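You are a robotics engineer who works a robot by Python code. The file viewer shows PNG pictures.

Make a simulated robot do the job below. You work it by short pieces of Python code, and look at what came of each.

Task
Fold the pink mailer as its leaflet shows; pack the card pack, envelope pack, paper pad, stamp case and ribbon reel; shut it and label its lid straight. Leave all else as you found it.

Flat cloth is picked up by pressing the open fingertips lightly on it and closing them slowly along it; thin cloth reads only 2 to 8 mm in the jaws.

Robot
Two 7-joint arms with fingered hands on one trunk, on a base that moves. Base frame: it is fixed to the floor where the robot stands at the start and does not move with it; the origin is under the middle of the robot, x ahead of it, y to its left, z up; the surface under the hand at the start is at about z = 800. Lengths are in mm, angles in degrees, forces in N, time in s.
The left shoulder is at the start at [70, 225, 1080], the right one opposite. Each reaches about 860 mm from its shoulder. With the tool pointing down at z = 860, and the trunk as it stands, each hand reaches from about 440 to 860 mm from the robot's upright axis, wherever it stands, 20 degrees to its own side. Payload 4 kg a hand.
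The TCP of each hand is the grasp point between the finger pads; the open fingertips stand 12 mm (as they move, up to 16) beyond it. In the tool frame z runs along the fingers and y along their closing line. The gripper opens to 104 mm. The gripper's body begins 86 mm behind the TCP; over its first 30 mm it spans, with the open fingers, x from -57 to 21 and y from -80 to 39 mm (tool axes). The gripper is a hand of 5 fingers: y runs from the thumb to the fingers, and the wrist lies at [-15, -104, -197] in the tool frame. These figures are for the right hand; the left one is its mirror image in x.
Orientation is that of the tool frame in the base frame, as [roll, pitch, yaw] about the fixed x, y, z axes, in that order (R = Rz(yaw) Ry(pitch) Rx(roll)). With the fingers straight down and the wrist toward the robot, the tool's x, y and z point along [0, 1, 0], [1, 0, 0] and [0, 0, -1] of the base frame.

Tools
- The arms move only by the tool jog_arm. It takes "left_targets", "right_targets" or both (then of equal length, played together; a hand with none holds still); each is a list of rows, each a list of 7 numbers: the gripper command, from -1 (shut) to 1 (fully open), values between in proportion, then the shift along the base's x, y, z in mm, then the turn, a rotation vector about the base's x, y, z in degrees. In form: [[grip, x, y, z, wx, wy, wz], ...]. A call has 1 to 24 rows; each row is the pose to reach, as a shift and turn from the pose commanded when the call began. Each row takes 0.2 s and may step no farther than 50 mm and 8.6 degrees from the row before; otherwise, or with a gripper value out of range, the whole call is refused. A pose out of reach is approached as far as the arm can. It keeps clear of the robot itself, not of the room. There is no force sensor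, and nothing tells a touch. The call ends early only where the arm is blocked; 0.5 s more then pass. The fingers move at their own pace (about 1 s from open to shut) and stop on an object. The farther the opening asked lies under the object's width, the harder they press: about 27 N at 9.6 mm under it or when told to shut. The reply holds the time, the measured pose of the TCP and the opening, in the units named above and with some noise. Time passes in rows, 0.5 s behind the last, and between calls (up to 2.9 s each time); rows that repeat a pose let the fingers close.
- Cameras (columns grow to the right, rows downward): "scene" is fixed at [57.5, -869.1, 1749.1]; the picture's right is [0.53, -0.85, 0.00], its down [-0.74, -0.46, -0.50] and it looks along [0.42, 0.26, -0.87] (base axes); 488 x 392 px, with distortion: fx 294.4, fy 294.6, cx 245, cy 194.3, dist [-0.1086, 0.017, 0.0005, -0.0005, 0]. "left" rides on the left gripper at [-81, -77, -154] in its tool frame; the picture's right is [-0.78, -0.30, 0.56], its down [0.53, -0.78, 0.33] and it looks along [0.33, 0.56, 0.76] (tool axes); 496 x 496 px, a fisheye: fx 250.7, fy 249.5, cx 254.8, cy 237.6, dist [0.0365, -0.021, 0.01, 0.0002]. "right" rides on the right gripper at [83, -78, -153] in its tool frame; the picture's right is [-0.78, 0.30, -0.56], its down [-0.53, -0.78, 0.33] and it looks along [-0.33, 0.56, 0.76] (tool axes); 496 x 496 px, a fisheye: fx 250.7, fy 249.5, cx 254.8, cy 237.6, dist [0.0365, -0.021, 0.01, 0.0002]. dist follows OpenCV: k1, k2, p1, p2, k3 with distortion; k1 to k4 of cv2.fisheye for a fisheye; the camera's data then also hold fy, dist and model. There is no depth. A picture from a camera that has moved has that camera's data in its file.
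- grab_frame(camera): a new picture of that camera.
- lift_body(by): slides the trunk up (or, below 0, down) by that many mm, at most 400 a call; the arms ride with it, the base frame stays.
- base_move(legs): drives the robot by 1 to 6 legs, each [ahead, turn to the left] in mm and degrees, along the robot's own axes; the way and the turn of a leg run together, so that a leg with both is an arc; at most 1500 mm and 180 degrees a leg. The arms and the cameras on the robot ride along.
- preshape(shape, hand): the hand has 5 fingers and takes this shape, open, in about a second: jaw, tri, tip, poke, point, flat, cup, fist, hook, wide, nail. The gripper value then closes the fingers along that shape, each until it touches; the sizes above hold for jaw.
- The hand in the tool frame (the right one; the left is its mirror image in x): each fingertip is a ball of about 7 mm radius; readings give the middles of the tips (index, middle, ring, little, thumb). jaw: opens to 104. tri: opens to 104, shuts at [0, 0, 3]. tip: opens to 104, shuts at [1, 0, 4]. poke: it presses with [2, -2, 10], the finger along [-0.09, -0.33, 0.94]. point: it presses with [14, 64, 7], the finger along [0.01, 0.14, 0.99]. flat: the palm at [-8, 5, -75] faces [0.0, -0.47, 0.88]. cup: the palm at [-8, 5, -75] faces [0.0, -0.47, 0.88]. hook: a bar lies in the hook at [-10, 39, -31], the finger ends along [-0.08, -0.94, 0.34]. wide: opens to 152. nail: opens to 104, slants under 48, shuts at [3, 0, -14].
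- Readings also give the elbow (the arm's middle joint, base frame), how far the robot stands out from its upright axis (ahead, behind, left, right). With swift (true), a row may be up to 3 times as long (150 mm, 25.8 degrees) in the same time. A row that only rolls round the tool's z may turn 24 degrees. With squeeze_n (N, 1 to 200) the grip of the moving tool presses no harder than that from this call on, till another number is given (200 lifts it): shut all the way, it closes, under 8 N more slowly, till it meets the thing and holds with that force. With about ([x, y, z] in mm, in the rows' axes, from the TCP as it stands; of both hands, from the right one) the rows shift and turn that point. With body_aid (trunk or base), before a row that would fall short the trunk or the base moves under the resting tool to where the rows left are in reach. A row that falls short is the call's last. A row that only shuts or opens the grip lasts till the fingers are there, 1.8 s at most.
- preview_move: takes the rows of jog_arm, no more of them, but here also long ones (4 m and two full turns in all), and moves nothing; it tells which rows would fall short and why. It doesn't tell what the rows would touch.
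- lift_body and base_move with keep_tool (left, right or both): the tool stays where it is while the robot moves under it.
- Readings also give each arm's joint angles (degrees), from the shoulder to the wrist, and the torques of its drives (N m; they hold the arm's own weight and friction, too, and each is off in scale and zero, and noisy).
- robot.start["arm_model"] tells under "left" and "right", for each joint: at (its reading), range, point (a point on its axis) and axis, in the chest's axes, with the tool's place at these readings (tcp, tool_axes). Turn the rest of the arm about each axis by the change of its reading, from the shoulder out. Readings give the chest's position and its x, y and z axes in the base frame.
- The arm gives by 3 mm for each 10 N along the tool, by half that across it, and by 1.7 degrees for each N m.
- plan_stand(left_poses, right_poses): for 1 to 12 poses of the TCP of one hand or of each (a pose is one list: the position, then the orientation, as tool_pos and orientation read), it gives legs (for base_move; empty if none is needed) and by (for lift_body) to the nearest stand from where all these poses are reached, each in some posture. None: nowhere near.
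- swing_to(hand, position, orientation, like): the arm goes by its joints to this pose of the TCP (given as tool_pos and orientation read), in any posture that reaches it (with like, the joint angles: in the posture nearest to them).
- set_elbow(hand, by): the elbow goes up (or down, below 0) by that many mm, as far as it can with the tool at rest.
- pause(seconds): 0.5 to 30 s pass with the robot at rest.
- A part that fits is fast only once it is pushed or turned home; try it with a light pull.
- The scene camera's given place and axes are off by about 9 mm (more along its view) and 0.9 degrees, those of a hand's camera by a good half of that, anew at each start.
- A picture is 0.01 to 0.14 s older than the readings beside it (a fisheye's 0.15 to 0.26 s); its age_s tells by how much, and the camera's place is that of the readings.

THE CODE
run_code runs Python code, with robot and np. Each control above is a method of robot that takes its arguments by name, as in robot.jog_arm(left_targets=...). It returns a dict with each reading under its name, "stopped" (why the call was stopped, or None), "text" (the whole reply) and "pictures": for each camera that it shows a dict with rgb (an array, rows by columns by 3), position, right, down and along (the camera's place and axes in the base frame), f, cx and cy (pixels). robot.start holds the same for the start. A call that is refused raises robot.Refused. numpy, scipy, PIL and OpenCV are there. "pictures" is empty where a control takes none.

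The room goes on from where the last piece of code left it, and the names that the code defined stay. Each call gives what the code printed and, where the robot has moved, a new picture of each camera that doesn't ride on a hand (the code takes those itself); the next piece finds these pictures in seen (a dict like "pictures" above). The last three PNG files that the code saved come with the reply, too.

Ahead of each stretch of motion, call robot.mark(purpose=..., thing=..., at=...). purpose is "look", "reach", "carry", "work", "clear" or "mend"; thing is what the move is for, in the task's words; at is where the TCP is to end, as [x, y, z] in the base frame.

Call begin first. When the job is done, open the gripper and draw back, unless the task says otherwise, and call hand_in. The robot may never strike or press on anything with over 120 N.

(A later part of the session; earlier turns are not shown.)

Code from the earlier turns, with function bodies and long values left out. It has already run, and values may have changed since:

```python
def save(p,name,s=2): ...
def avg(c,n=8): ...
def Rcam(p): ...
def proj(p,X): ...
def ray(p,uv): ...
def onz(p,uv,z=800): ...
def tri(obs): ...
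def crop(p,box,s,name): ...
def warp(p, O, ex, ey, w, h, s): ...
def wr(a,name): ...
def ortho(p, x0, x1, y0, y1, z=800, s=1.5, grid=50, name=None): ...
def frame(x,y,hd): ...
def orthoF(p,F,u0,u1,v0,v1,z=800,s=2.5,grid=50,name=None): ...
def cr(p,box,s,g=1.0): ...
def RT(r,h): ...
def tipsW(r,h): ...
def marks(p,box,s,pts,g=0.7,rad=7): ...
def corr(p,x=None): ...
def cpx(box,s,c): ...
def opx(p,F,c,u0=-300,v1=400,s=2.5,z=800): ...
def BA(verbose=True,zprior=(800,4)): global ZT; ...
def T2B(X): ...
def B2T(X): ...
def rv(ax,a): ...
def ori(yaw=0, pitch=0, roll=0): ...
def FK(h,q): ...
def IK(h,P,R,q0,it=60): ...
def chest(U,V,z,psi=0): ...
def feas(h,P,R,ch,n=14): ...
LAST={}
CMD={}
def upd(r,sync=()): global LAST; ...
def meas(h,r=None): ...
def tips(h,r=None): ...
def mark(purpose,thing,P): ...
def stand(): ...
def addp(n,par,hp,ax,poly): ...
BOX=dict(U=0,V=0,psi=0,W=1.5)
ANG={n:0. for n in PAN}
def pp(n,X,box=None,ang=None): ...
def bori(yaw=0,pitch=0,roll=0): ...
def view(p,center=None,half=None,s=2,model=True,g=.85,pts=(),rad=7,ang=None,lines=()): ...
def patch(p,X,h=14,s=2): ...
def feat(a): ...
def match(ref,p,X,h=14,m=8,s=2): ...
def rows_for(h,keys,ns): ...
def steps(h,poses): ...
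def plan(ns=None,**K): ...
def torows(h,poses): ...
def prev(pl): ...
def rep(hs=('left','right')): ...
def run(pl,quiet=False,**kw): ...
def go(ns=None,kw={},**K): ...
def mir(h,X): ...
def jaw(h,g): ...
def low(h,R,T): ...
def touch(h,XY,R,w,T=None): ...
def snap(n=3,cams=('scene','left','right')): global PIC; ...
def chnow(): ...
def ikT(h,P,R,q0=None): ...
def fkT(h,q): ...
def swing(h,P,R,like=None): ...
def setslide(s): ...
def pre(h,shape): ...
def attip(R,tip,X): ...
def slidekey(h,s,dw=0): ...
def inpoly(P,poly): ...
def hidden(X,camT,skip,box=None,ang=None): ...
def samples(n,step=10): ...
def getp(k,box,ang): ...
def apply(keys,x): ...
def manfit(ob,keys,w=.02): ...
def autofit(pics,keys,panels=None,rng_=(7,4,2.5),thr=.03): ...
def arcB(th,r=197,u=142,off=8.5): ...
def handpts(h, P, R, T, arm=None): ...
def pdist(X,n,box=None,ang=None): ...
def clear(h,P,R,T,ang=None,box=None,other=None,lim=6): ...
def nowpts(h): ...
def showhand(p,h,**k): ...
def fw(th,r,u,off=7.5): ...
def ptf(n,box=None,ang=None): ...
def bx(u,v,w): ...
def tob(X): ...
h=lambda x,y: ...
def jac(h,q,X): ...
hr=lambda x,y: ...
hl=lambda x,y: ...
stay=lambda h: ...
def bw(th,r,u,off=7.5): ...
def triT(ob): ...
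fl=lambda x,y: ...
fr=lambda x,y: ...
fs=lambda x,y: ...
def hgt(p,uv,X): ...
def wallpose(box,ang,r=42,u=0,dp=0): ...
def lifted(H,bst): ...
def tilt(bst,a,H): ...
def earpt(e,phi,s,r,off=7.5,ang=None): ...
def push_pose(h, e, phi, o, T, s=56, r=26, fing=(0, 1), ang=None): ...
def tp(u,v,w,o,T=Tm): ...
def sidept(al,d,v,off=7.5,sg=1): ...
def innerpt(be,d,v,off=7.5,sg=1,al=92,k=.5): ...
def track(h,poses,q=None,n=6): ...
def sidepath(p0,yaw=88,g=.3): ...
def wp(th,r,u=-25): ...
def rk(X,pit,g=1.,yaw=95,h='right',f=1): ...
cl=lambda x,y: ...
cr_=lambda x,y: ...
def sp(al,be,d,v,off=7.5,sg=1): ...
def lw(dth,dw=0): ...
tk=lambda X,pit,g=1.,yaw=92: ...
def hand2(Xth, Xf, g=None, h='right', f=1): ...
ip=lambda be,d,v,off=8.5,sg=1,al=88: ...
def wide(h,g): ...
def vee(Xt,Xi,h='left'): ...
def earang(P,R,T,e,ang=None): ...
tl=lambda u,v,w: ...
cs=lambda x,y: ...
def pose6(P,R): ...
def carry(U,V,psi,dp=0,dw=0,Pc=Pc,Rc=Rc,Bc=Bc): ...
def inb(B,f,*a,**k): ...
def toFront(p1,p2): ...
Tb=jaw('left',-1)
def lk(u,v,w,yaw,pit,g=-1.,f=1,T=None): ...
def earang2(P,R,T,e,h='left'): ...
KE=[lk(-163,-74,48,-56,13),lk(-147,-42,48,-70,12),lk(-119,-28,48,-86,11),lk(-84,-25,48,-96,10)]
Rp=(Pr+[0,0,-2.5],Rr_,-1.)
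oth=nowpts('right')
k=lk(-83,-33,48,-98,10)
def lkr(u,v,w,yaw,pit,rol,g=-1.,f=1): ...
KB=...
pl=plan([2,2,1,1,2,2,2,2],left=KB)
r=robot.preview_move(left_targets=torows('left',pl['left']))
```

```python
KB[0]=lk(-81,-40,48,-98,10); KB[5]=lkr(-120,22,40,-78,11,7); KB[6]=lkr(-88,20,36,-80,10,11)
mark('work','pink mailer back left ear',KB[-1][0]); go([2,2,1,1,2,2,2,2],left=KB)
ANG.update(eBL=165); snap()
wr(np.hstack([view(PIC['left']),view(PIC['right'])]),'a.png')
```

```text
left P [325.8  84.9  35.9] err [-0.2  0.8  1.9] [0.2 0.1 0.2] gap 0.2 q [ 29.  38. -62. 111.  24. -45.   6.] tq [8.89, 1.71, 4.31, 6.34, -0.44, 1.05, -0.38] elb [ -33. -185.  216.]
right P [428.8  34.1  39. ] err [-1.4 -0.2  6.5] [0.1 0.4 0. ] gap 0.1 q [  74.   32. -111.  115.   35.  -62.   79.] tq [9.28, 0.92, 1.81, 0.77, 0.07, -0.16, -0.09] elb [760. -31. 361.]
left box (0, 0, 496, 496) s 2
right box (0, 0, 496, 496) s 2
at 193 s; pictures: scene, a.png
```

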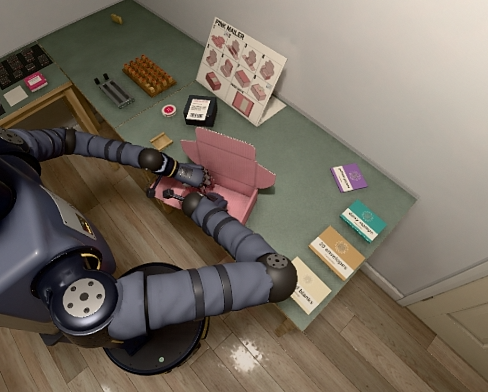

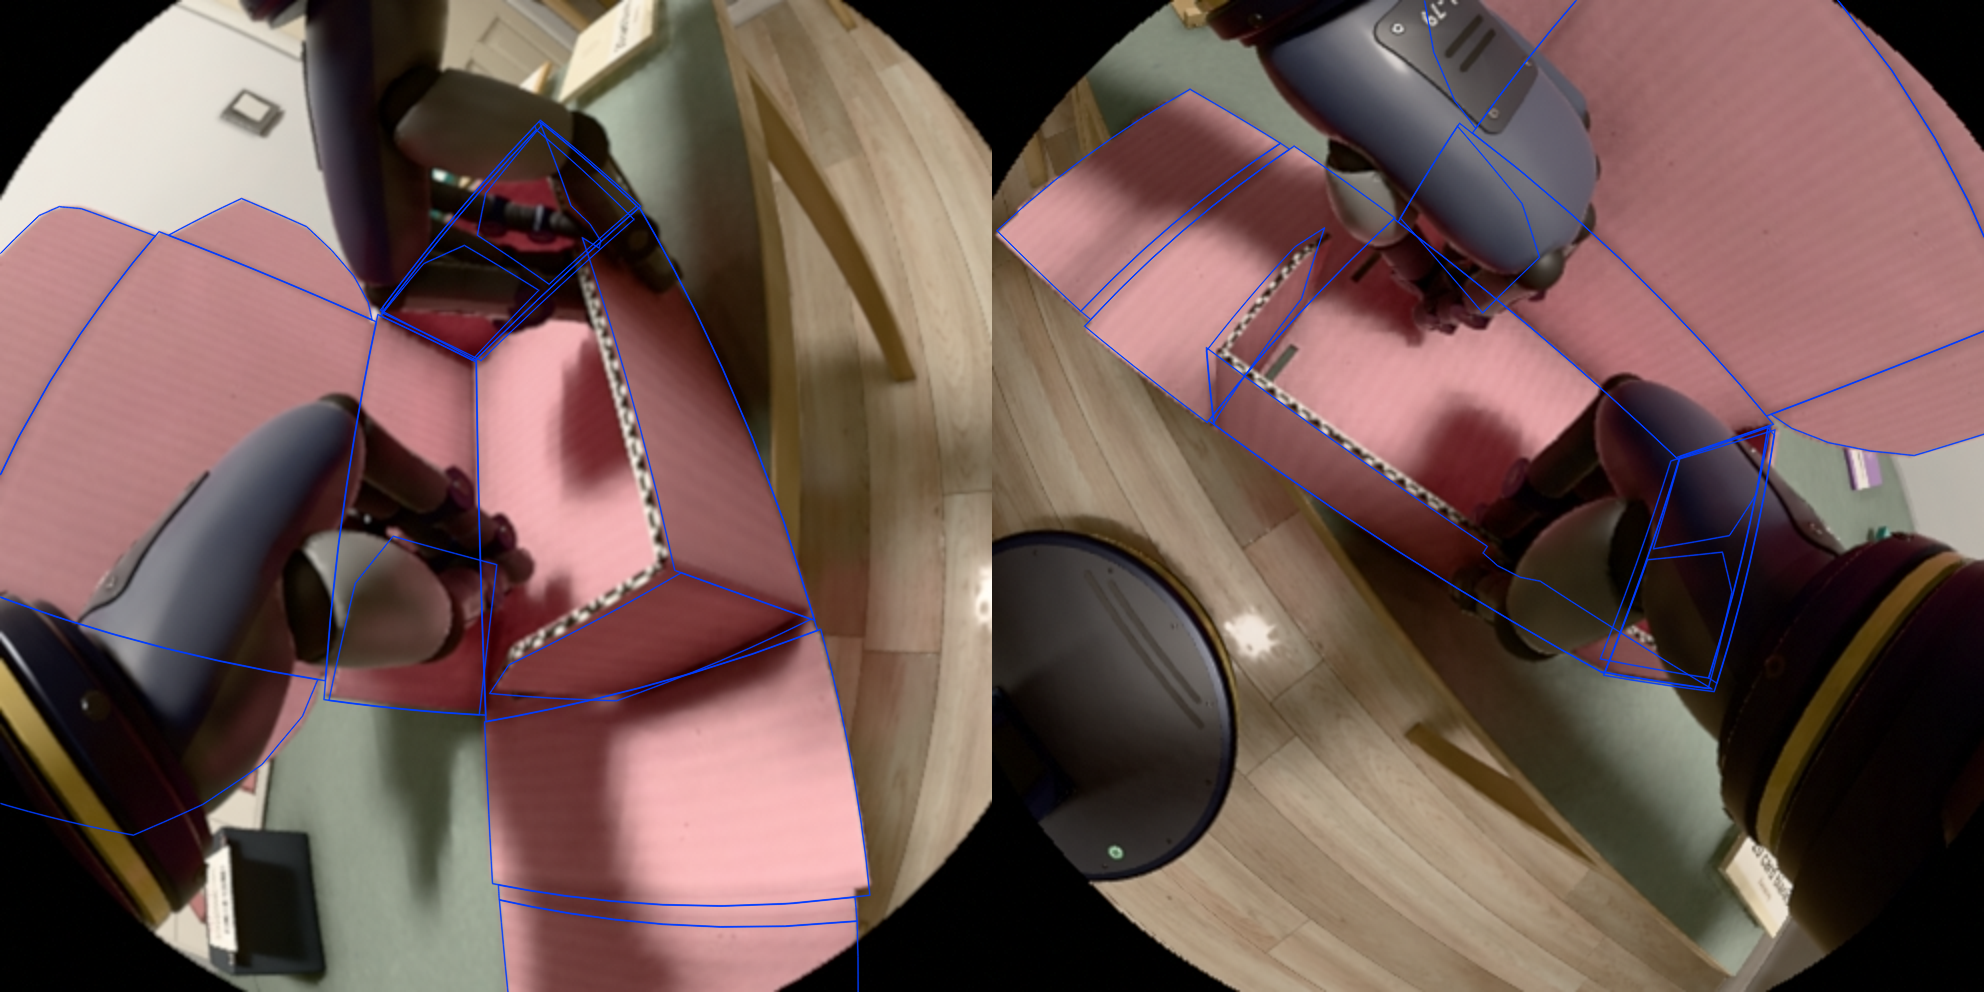

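```python
ANG.update(eFL=86,eBL=86,F=91.5)
gO=(118-15)/150*2-1
KL=[lkr(-70,20,62,-80,10,12),lkr(-80,14,104,-82,14,8,-.8),lkr(-172,-8,126,-90,34,0,-.1),lkr(-268,-40,66,-95,60,0,gO),lkr(-292,-47,-6,-95,69,0,gO),lkr(-278,-47,-37,-95,70,0,gO),lkr(-247,-47,-38,-95,70,0,gO)]
pl=plan([1,2,3,3,2,1,2],left=KL)
for P,R,g_ in pl['left']: print(tob(P+R@wide('left',g_)[1]).round(),clear('left',P,R,wide('left',g_),other=oth,lim=10))
K2=[lkr(-241,-47,12,-95,70,0,gO),lkr(-221,-45,62,-95,70,0,gO),lkr(-182,-42,82,-94,70,0,gO),lkr(-139,-38,89,-93,70,0,gO)]
for o in track('left',KL+K2): print('  ',*o)
print(robot.preview_move(left_targets=torows('left',KL+K2))['text'][:200])
```

```text
[-70.  20.  62.] {'hands': (28, 'f0')}
[-73.  16.  88.] {'hands': (32, 'f0')}
[-80.  14. 104.] {'hands': (47, 'f0')}
[-94.  10. 108.] {'hands': (65, 'f0')}
[-118.    5.  113.] {'hands': (94, 'f0')}
[-146.   -1.  119.] {'hands': (107, 'f0')}
[-172.   -8.  126.] {'hands': (124, 'f0')}
[-198.  -16.  124.] {'hands': (147, 'f0')}
[-225.  -25.  110.] {'hands': (172, 'f0')}
[-250.  -34.   89.] {'hands': (199, 'f0')}
[-268.  -40.   66.] {'hands': (224, 'f0')}
[-284.  -45.   32.] {'hands': (256, 'f0')}
[-292.  -47.   -6.] {'hands': (282, 'f1')}
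[-278.  -47.  -37.] {'hands': (275, 'f1')}
[-260.  -47.  -38.] {'hands': (258, 'f1')}
[-247.  -47.  -38.] {'hands': (246, 'f1')}
   [ 31.  40. -62. 116.  29. -49.   7.] 0.1 [ -43. -181.  227.]
   [ 33.  47. -60. 122.  40. -44.   4.] 0.1 [ -75. -188.  256.]
   [ 10.  70. -46. 116. 143. -26. -97.] 0.2 [-150. -291.  329.]
   [  -9.   51.  -29.   76.  163.  -76. -135.] 0.3 [ -94. -344.  236.]
   [   5.   34.  -35.   36.  159. -104. -143.] 0.1 [ -19. -286.  172.]
   [  14.   25.  -37.   14.  155. -113. -149.] 20.9 [  26. -237.  158.]
   [  17.   20.  -35.    7.  150. -114. -151.] 1.3 [  52. -213.  156.]
   [   1.   33.  -30.   50.  156.  -94. -139.] 0.0 [ -14. -304.  167.]
   [  -5.   38.  -28.   68.  159.  -83. -134.] 0.2 [ -39. -331.  184.]
   [  -5.   37.  -28.   76.  158.  -75. -133.] 0.1 [ -35. -333.  181.]
   [  -3.   34.  -29.   78.  157.  -69. -132.] 0.1 [ -19. -324.  170.]
left hand would fall short: row 6 (row 6: joint 6 at its end (1 is at the shoulder); short by 10.0 mm and 0.0 degrees; another posture of the arm reaches the last pose; with body_aid the robot looks f
at 193 s; pictures: scene
```

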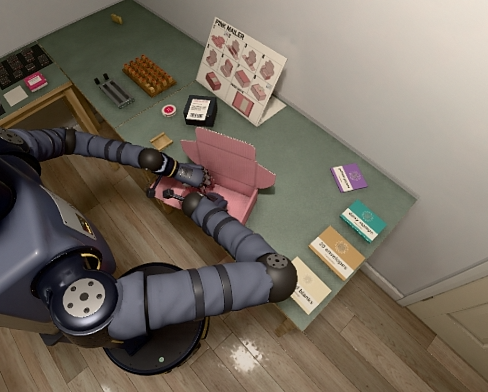

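```python
KL=[lkr(-70,20,62,-80,10,12),lkr(-80,14,104,-82,14,8,-.8),lkr(-170,-8,124,-88,32,0,-.1),lkr(-266,-40,64,-86,58,0,gO),lkr(-291,-47,-6,-83,66,0,gO),lkr(-278,-47,-37,-82,67,0,gO),lkr(-247,-47,-38,-82,67,0,gO)]
K2=[lkr(-241,-47,12,-84,68,0,gO),lkr(-221,-45,62,-87,69,0,gO),lkr(-182,-42,82,-90,70,0,gO),lkr(-139,-38,89,-92,70,0,gO)]
for o in track('left',KL+K2): print('  ',*o)
r=robot.preview_move(left_targets=torows('left',KL+K2)); print(r['text'][:200])
pl=plan([1,2,3,3,2,1,2],left=KL)
print([clear('left',P,R,wide('left',g_),lim=6) for P,R,g_ in pl['left']])
if 'every row' in r['text']:
    mark('reach','pink mailer left inner panel',KL[-1][0]); run(pl)
    snap(); print(tob(tips('left')).round())
    wr(np.hstack([view(PIC['left']),view(PIC['right'])]),'a.png')
```

```text
[ 31.  40. -62. 116.  29. -49.   7.] 0.1 [ -43. -181.  227.]
   [ 33.  47. -60. 122.  40. -44.   4.] 0.1 [ -75. -188.  256.]
   [ 13.  71. -49. 118. 140. -21. -92.] 0.1 [-152. -288.  336.]
   [ -21.   49.  -19.   84.  163.  -67. -136.] 0.2 [ -88. -386.  237.]
   [ -10.   36.  -24.   54.  162.  -88. -145.] 0.0 [ -30. -354.  179.]
   [  -3.   30.  -26.   40.  160.  -94. -148.] 0.0 [   1. -324.  158.]
   [  -4.   28.  -26.   43.  159.  -90. -148.] 0.0 [  10. -324.  154.]
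   [ -10.   34.  -24.   61.  161.  -82. -143.] 0.2 [ -20. -355.  173.]
   [ -12.   38.  -24.   75.  162.  -75. -138.] 0.2 [ -40. -364.  188.]
   [  -9.   37.  -26.   78.  160.  -72. -135.] 0.1 [ -34. -347.  181.]
   [  -4.   34.  -30.   79.  157.  -68. -133.] 0.1 [ -20. -327.  170.]
every row is in reach
left fingertips at the last pose, as now bent (base frame): [[347.0, -375.0, 837.0], [365.0, -373.0, 839.0], [380.0, -368.0, 838.0], [394.0, -356.0, 844.0], [356.0, -371.0, 839.0
[{}, {}, {}, {}, {}, {}, {}, {}, {}, {}, {}, {}, {}, {}, {}]
left P [169.8 -67.6 -89.2] err [-0.3 -1.8  1.5] [ 0.1  0.3 -0.1] gap 105.2 q [  -6.   21.   -5.   44.  139.  -94. -141.] tq [1.24, 4.9, 1.0, 5.81, 0.57, -0.6, -0.32] elb [  41. -335.  139.]
right P [428.9  34.1  39. ] err [-1.3 -0.2  6.5] [0.1 0.4 0. ] gap 0.1 q [  74.   32. -111.  115.   35.  -62.   79.] tq [9.69, 0.74, 1.97, 0.87, 0.1, -0.2, -0.12] elb [760. -31. 361.]
[[-246.  -65.  -36.]
 [-248.  -48.  -36.]
 [-253.  -33.  -34.]
 [-275.  -20.  -29.]
 [-296.  -67. -145.]]
left box (0, 0, 496, 496) s 2
right box (0, 0, 496, 496) s 2
at 197 s; pictures: scene, a.png
```

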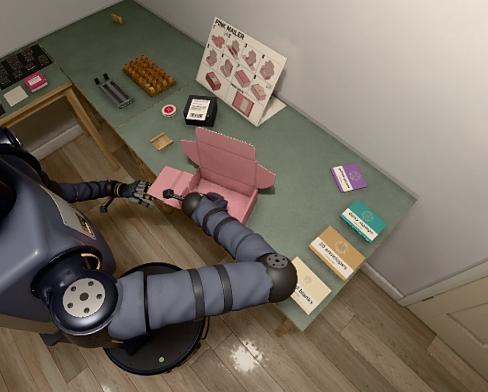

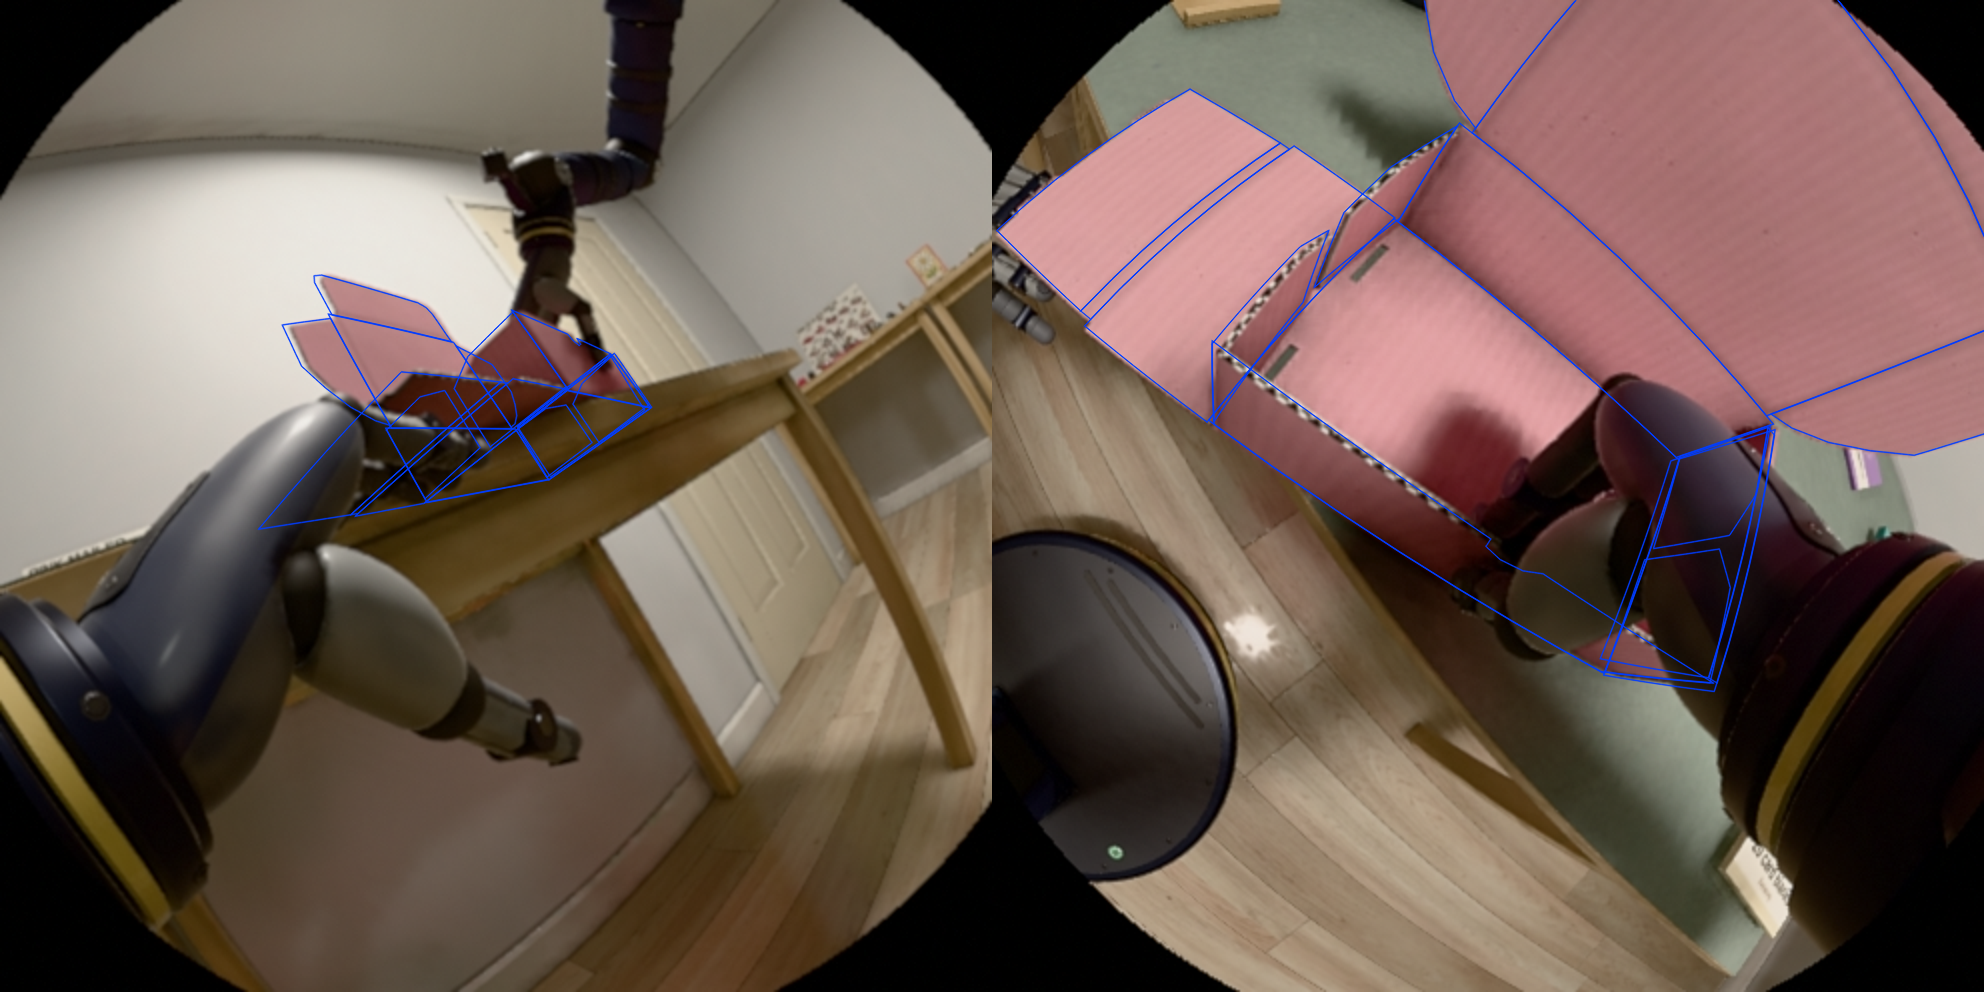

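```python
K2=[lkr(-242,-47,12,-84,68,0,gO),lkr(-222,-45,66,-87,68,0,gO)]
mark('work','pink mailer left inner panel',K2[-1][0]); go([2,2],left=K2)
ANG.update(sL=12,pL=35,iL=20); snap(); print(tob(tips('left')).round())
wr(np.hstack([view(PIC['left']),view(PIC['right'])]),'a.png')
```

```text
left P [190.9 -53.7  13.5] err [-0.5 -1.2  0.7] [-0.   0.3  0. ] gap 104.6 q [ -17.   26.   -2.   77.  141.  -81. -124.] tq [1.52, 4.68, 2.13, 7.26, 1.09, -0.59, -0.36] elb [  13. -392.  160.]
right P [429.   33.8  38.9] err [-1.3 -0.5  6.4] [0.1 0.4 0. ] gap 0.1 q [  74.   32. -111.  115.   35.  -62.   79.] tq [9.4, 1.05, 2.2, 0.96, -0.1, -0.17, -0.09] elb [760. -31. 361.]
[[-224.  -63.   65.]
 [-224.  -46.   65.]
 [-226.  -30.   69.]
 [-247.  -15.   74.]
 [-271.  -60.  -43.]]
left box (0, 0, 496, 496) s 2
right box (0, 0, 496, 496) s 2
at 199 s; pictures: scene, a.png
```

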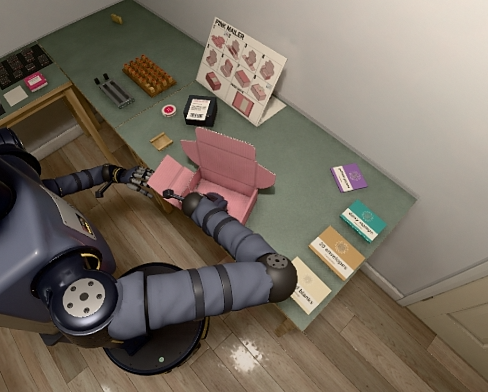

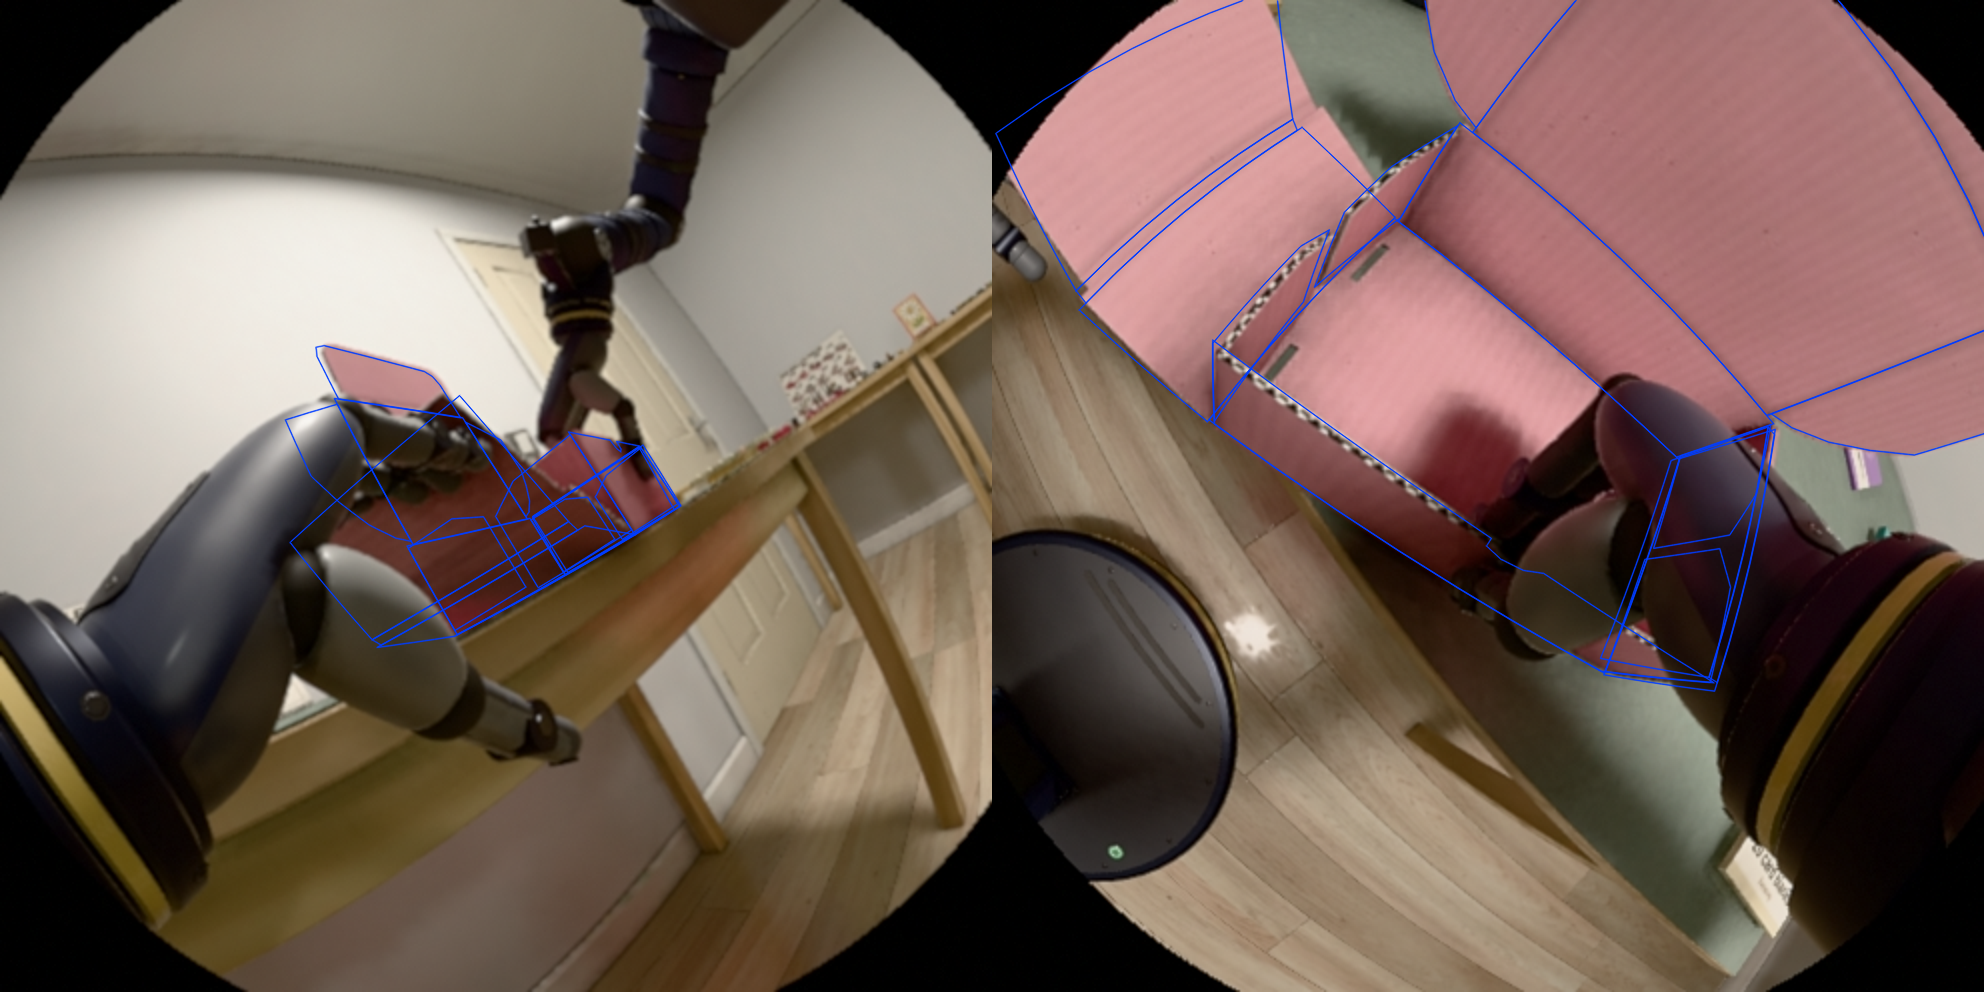

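```python
def lX(X,yaw,pit,g,f=1):
    R=bori(yaw,pit,0); return (attip(R,wide('left',g)[f],X),R,g)
gs=lambda s:(s-15)/150*2-1
sL=lambda al,d,v,off:sidept(al,d,v,off,-1)
iL=lambda be,d,v,off=8.5,al=91.5:innerpt(be,d,v,off,-1,al,.55)
K3=[lX(sL(50,131,-45,11),-92,56,gO),lX(sL(73,133,-44,8.5),-96,42,gs(108)),lX(iL(6,52,-43),-98,30,gs(96)),lX(iL(38,52,-42),-97,21,gs(84)),lX(iL(70,52,-42),-95,13,gs(76)),lX(iL(100,51,-42),-92,7,gs(72))]
for (P,R,g_),(al,be) in zip(K3,[(50,6),(73,6),(91,6),(91,38),(91,70),(91,100)]):
    print(tob(P+wide('left',g_)@R.T)[[1,4]].round().tolist(),clear('left',P,R,wide('left',g_),dict(ANG,sL=al,pL=be*.55,iL=be*.45,eFL=89,eBL=89),other=oth,lim=8))
print(tob(pp('iL',(-273.5,-50),None,dict(ANG,sL=91.5,pL=50,iL=40))),tob(tips('right')).round())
for o in track('left',K3): print('  ',*o)
Kf=[lX(bx(-66,-38,50),-90,5,gs(62)),(bx(-112,-48,36),bori(-90,0,0),-1.)]
print(robot.preview_move(left_targets=torows('left',K3+Kf))['text'][:200])
```

```text
[[-208.0, -45.0, 94.0], [-276.0, -54.0, -2.0]] {'hands': (161, 'f0')}
[[-163.0, -44.0, 126.0], [-245.0, -46.0, 55.0]] {'iL:f2': 5.9, 'iL:f1': 6.5, 'hands': (111, 'f0')}
[[-115.0, -43.0, 135.0], [-199.0, -42.0, 89.0]] {'iL:f2': -1.1, 'iL:f0': 2.4, 'iL:f1': -0.4, 'hands': (64, 'f0')}
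[[-84.0, -42.0, 127.0], [-164.0, -43.0, 99.0]] {'iL:f2': 1.1, 'iL:f0': 1.9, 'iL:f1': -0.3, 'hands': (47, 'f0')}
[[-62.0, -42.0, 105.0], [-138.0, -46.0, 90.0]] {'iL:f2': 3.4, 'iL:f0': 1.1, 'iL:f1': 0.0, 'hands': (33, 'f1')}
[[-56.0, -42.0, 77.0], [-128.0, -50.0, 70.0]] {'F:f0': 5.5, 'eFL:th': 7.4, 'sL:th': 6.0, 'pL:th': 7.0, 'iL:f2': 4.6, 'iL:f0': 0.8, 'iL:f1': 0.4, 'hands': (17, 'f1')}
[-31.6 -50.   77.8] [[ -0. -68.  35.]
 [ 16. -66.  36.]
 [ 33. -66.  39.]
 [ 47. -63.  52.]
 [  7. -79.  39.]]
   [ -20.   35.   -3.   93.  134.  -68. -112.] 0.0 [ -29. -399.  188.]
   [-15.  46. -11. 111. 121. -52. -90.] 0.0 [ -77. -365.  220.]
   [  3.  51. -26. 119. 100. -45. -61.] 0.0 [ -94. -298.  235.]
   [ 14.  47. -36. 121.  79. -50. -39.] 0.0 [ -77. -253.  226.]
   [ 20.  40. -42. 120.  64. -58. -26.] 0.2 [ -47. -222.  210.]
   [ 21.  36. -45. 119.  55. -62. -18.] 0.1 [ -27. -212.  198.]
every row is in reach
left fingertips at the last pose, as now bent (base frame): [[360.0, -479.0, 833.0], [377.0, -478.0, 832.0], [393.0, -477.0, 836.0], [409.0, -472.0, 855.0], [352.0, -361.0, 835.0
at 199 s; pictures: scene
```

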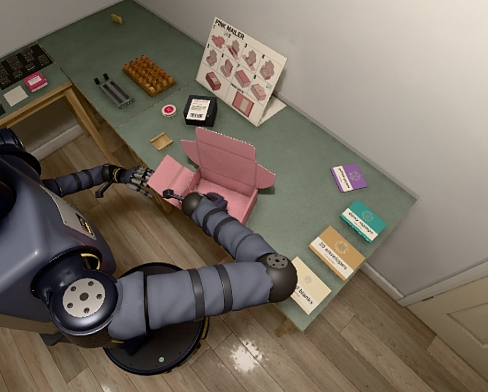

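```python
K3=[lX(sL(50,131,-44,11),-92,56,gO),lX(sL(73,133,-42,8.5),-96,42,gs(106)),lX(iL(6,52,-40),-98,30,gs(94)),lX(iL(42,52,-37),-97,20,gs(82))]
mark('work','pink mailer left side wall',K3[-1][0]); go([2,2,2,2],left=K3)
ANG.update(sL=91.5,pL=25,iL=18,eFL=89,eBL=89); snap(); print(tob(tips('left')).round())
wr(np.hstack([view(PIC['left']),view(PIC['right'])]),'a.png')
```

```text
left P [302.1   8.  117. ] err [-0.1 -0.1  1.8] [ 0.   0.3 -0.1] gap 64.7 q [ 17.  47. -38. 121.  78. -50. -37.] tq [6.32, 4.22, 4.27, 7.28, 0.38, 1.28, -0.36] elb [ -76. -244.  231.]
right P [429.1  34.   38.9] err [-1.2 -0.4  6.4] [0.1 0.3 0.1] gap 0.1 q [  74.   32. -111.  115.   35.  -62.   79.] tq [9.17, 0.62, 1.99, 0.84, -0.05, 0.1, -0.05] elb [760. -31. 361.]
[[ -84.  -54.  126.]
 [ -82.  -37.  129.]
 [ -81.  -20.  130.]
 [ -82.   -6.  142.]
 [-161.  -38.  100.]]
left box (0, 0, 496, 496) s 2
right box (0, 0, 496, 496) s 2
at 201 s; pictures: scene, a.png
```

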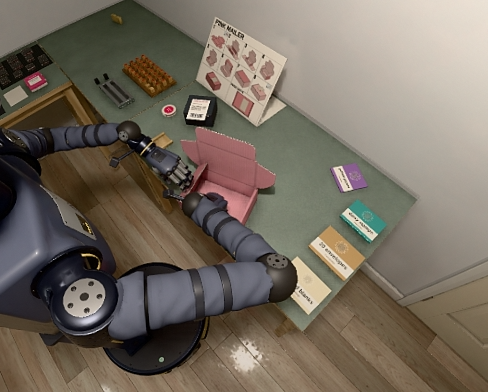

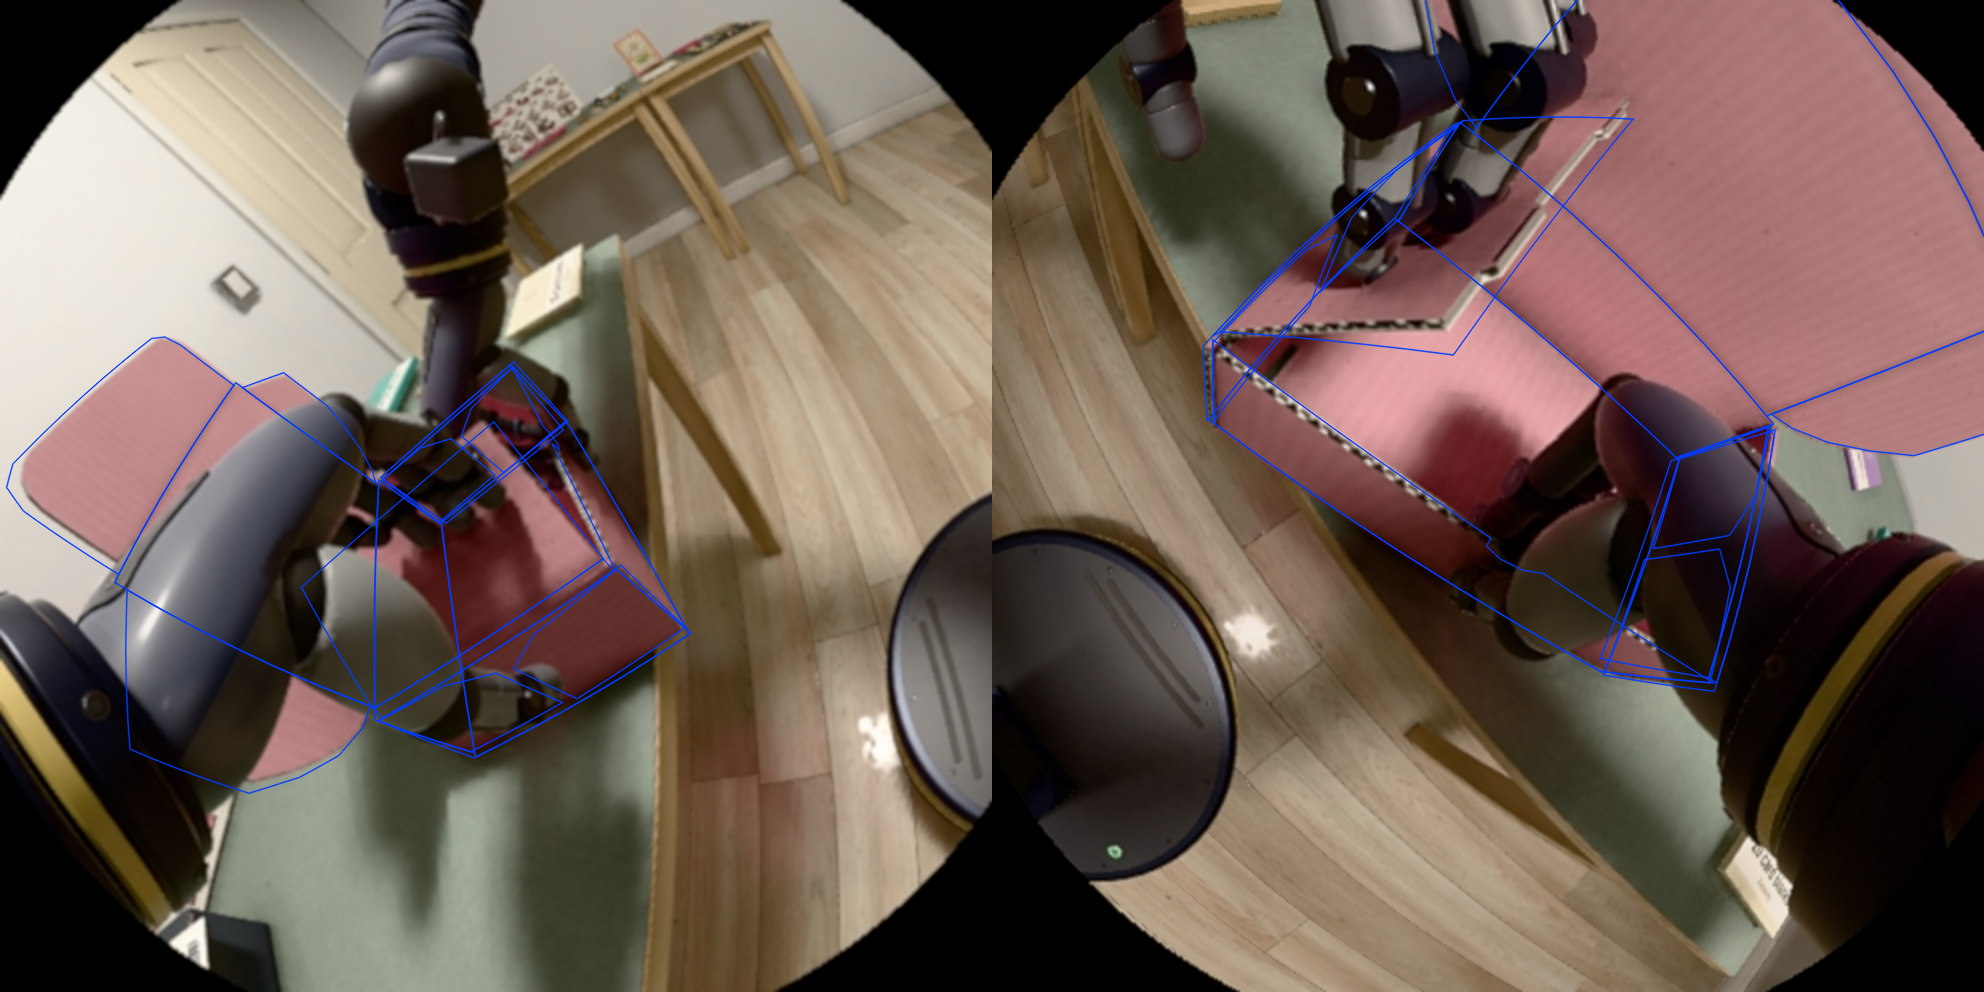

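```python
K4=[lX(iL(72,52,-35),-95,13,gs(76)),lX(iL(101,50,-33),-92,7,gs(72)),lX(bx(-61,-31,50),-90,6,gs(67))]
Pr,Rr_=CMD['right']; Rx=rv(rv([0,0,1],BOX['psi'])@[1,0,0],3); Rp=(Pr+rv([0,0,1],BOX['psi'])@[0,-1,0],Rx@Rr_,-1.)
print([tob(P+wide('left',g_)@R.T)[[1,4]].round().tolist() for P,R,g_ in K4])
mark('work','pink mailer left inner panel',K4[-1][0]); go([2,2,2],left=K4,right=[Rp]*3)
ANG.update(pL=68,iL=60,F=89.5); snap(); print(tob(tips('left')).round())
wr(np.hstack([view(PIC['left']),view(PIC['right'])]),'a.png')
```

```text
[[[-62.0, -35.0, 104.0], [-137.0, -39.0, 88.0]], [[-57.0, -33.0, 77.0], [-129.0, -41.0, 70.0]], [[-61.0, -31.0, 50.0], [-128.0, -42.0, 44.0]]]
left P [327.3  20.6  51.9] err [0.3 1.2 1.4] [ 0.3 -0.5  0. ] gap 52.9 q [ 21.  36. -47. 115.  53. -58. -19.] tq [6.52, 3.37, 3.03, 6.13, -0.21, 0.56, -0.42] elb [ -29. -216.  196.]
right P [429.4  33.9  39.2] err [-1.2  0.4  6.7] [0.2 0.4 0. ] gap 0.1 q [  72.   33. -111.  117.   30.  -63.   81.] tq [8.54, 0.88, 1.28, 1.28, 0.34, -0.18, -0.08] elb [765. -39. 357.]
[[ -61.  -47.   52.]
 [ -60.  -31.   53.]
 [ -60.  -15.   56.]
 [ -62.    1.   68.]
 [-127.  -41.   45.]]
left box (0, 0, 496, 496) s 2
right box (0, 0, 496, 496) s 2
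at 202 s; pictures: scene, a.png
```

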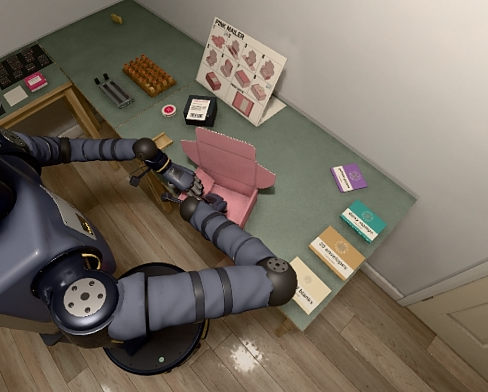

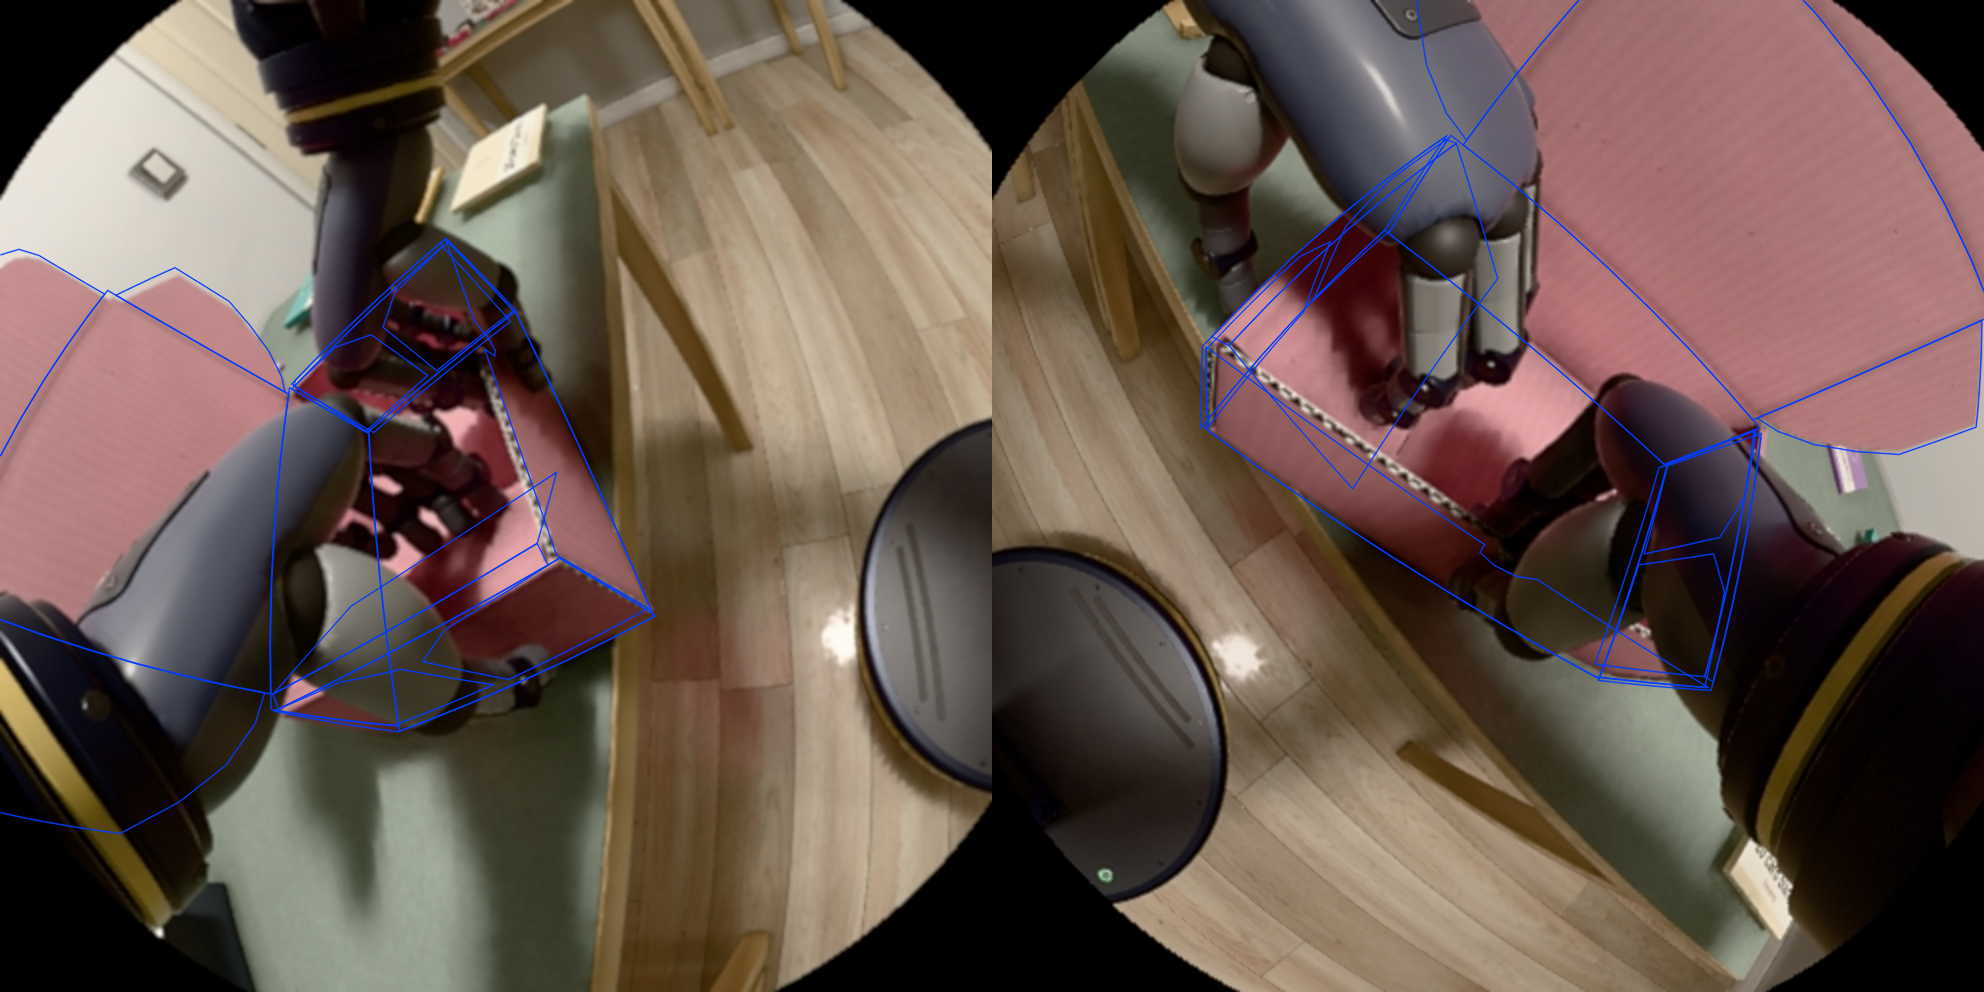

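```python
K5=[(bx(-103,-41,40),bori(-90,4,0),gs(40)),(bx(-110,-41,36),bori(-90,2,0),-1.)]
mark('work','pink mailer left inner panel tabs',K5[-1][0]); go([4,4],left=K5)
print(tob(tips('left')).round(1))
r=upd(robot.jog_arm(left_targets=[[-1,0,0,0,0,0,0]])); rep(('left',)); print(tob(tips('left')).round(1),LAST['left_fingertips'])
ANG.update(pL=90,iL=90,sL=90,eFL=90,eBL=90); snap()
wr(np.hstack([view(PIC['left']),view(PIC['right'])]),'a.png')
wr(np.hstack([view(PIC['right'],center=(190,130),half=80,s=6,model=False,g=.6),view(PIC['left'],center=(250,290),half=80,s=6,model=False,g=.7)]),'b.png')
```

```text
left P [313.4  15.   37.3] err [1.2 0.5 1.3] [ 0.3 -0.2 -0.1] gap 28.7 q [ 21.  37. -48. 114.  52. -60. -18.] tq [6.89, 5.58, 3.64, 5.71, -0.42, -0.29, -0.47] elb [ -31. -215.  196.]
right P [429.2  33.7  39.2] err [-1.4  0.3  6.7] [0.1 0.5 0.1] gap 0.1 q [  72.   33. -111.  117.   30.  -63.   81.] tq [8.53, 1.1, 1.47, 0.81, 0.25, -0.45, -0.15] elb [765. -39. 357.]
[[ -85.9  -46.9   34.2]
 [ -84.2  -29.3   36. ]
 [ -84.5  -14.    38. ]
 [ -87.9    0.4   51.1]
 [-120.4  -41.6   35.3]]
left P [313.6  15.1  37.5] err [1.3 0.7 1.5] [ 0.3 -0.3 -0.1] gap 26.0 q [ 21.  37. -48. 114.  52. -60. -18.] tq [6.13, 5.4, 3.56, 5.31, -0.49, -0.3, -0.48] elb [ -31. -215.  196.]
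[[ -86.7  -47.4   34. ]
 [ -86.3  -30.1   34.2]
 [ -86.4  -14.2   38.4]
 [ -89.9    1.3   50.5]
 [-119.5  -42.1   35.6]] [[-6.5, 21.7, 4.4], [10.8, 22.1, 4.3], [26.7, 22.1, 0.1], [42.3, 19.1, -12.1], [-1.2, -11.0, 1.4]]
left box (0, 0, 496, 496) s 2
right box (0, 0, 496, 496) s 2
right box (110, 50, 270, 210) s 6
left box (170, 210, 330, 370) s 6
at 205 s; pictures: scene, a.png, b.png
```

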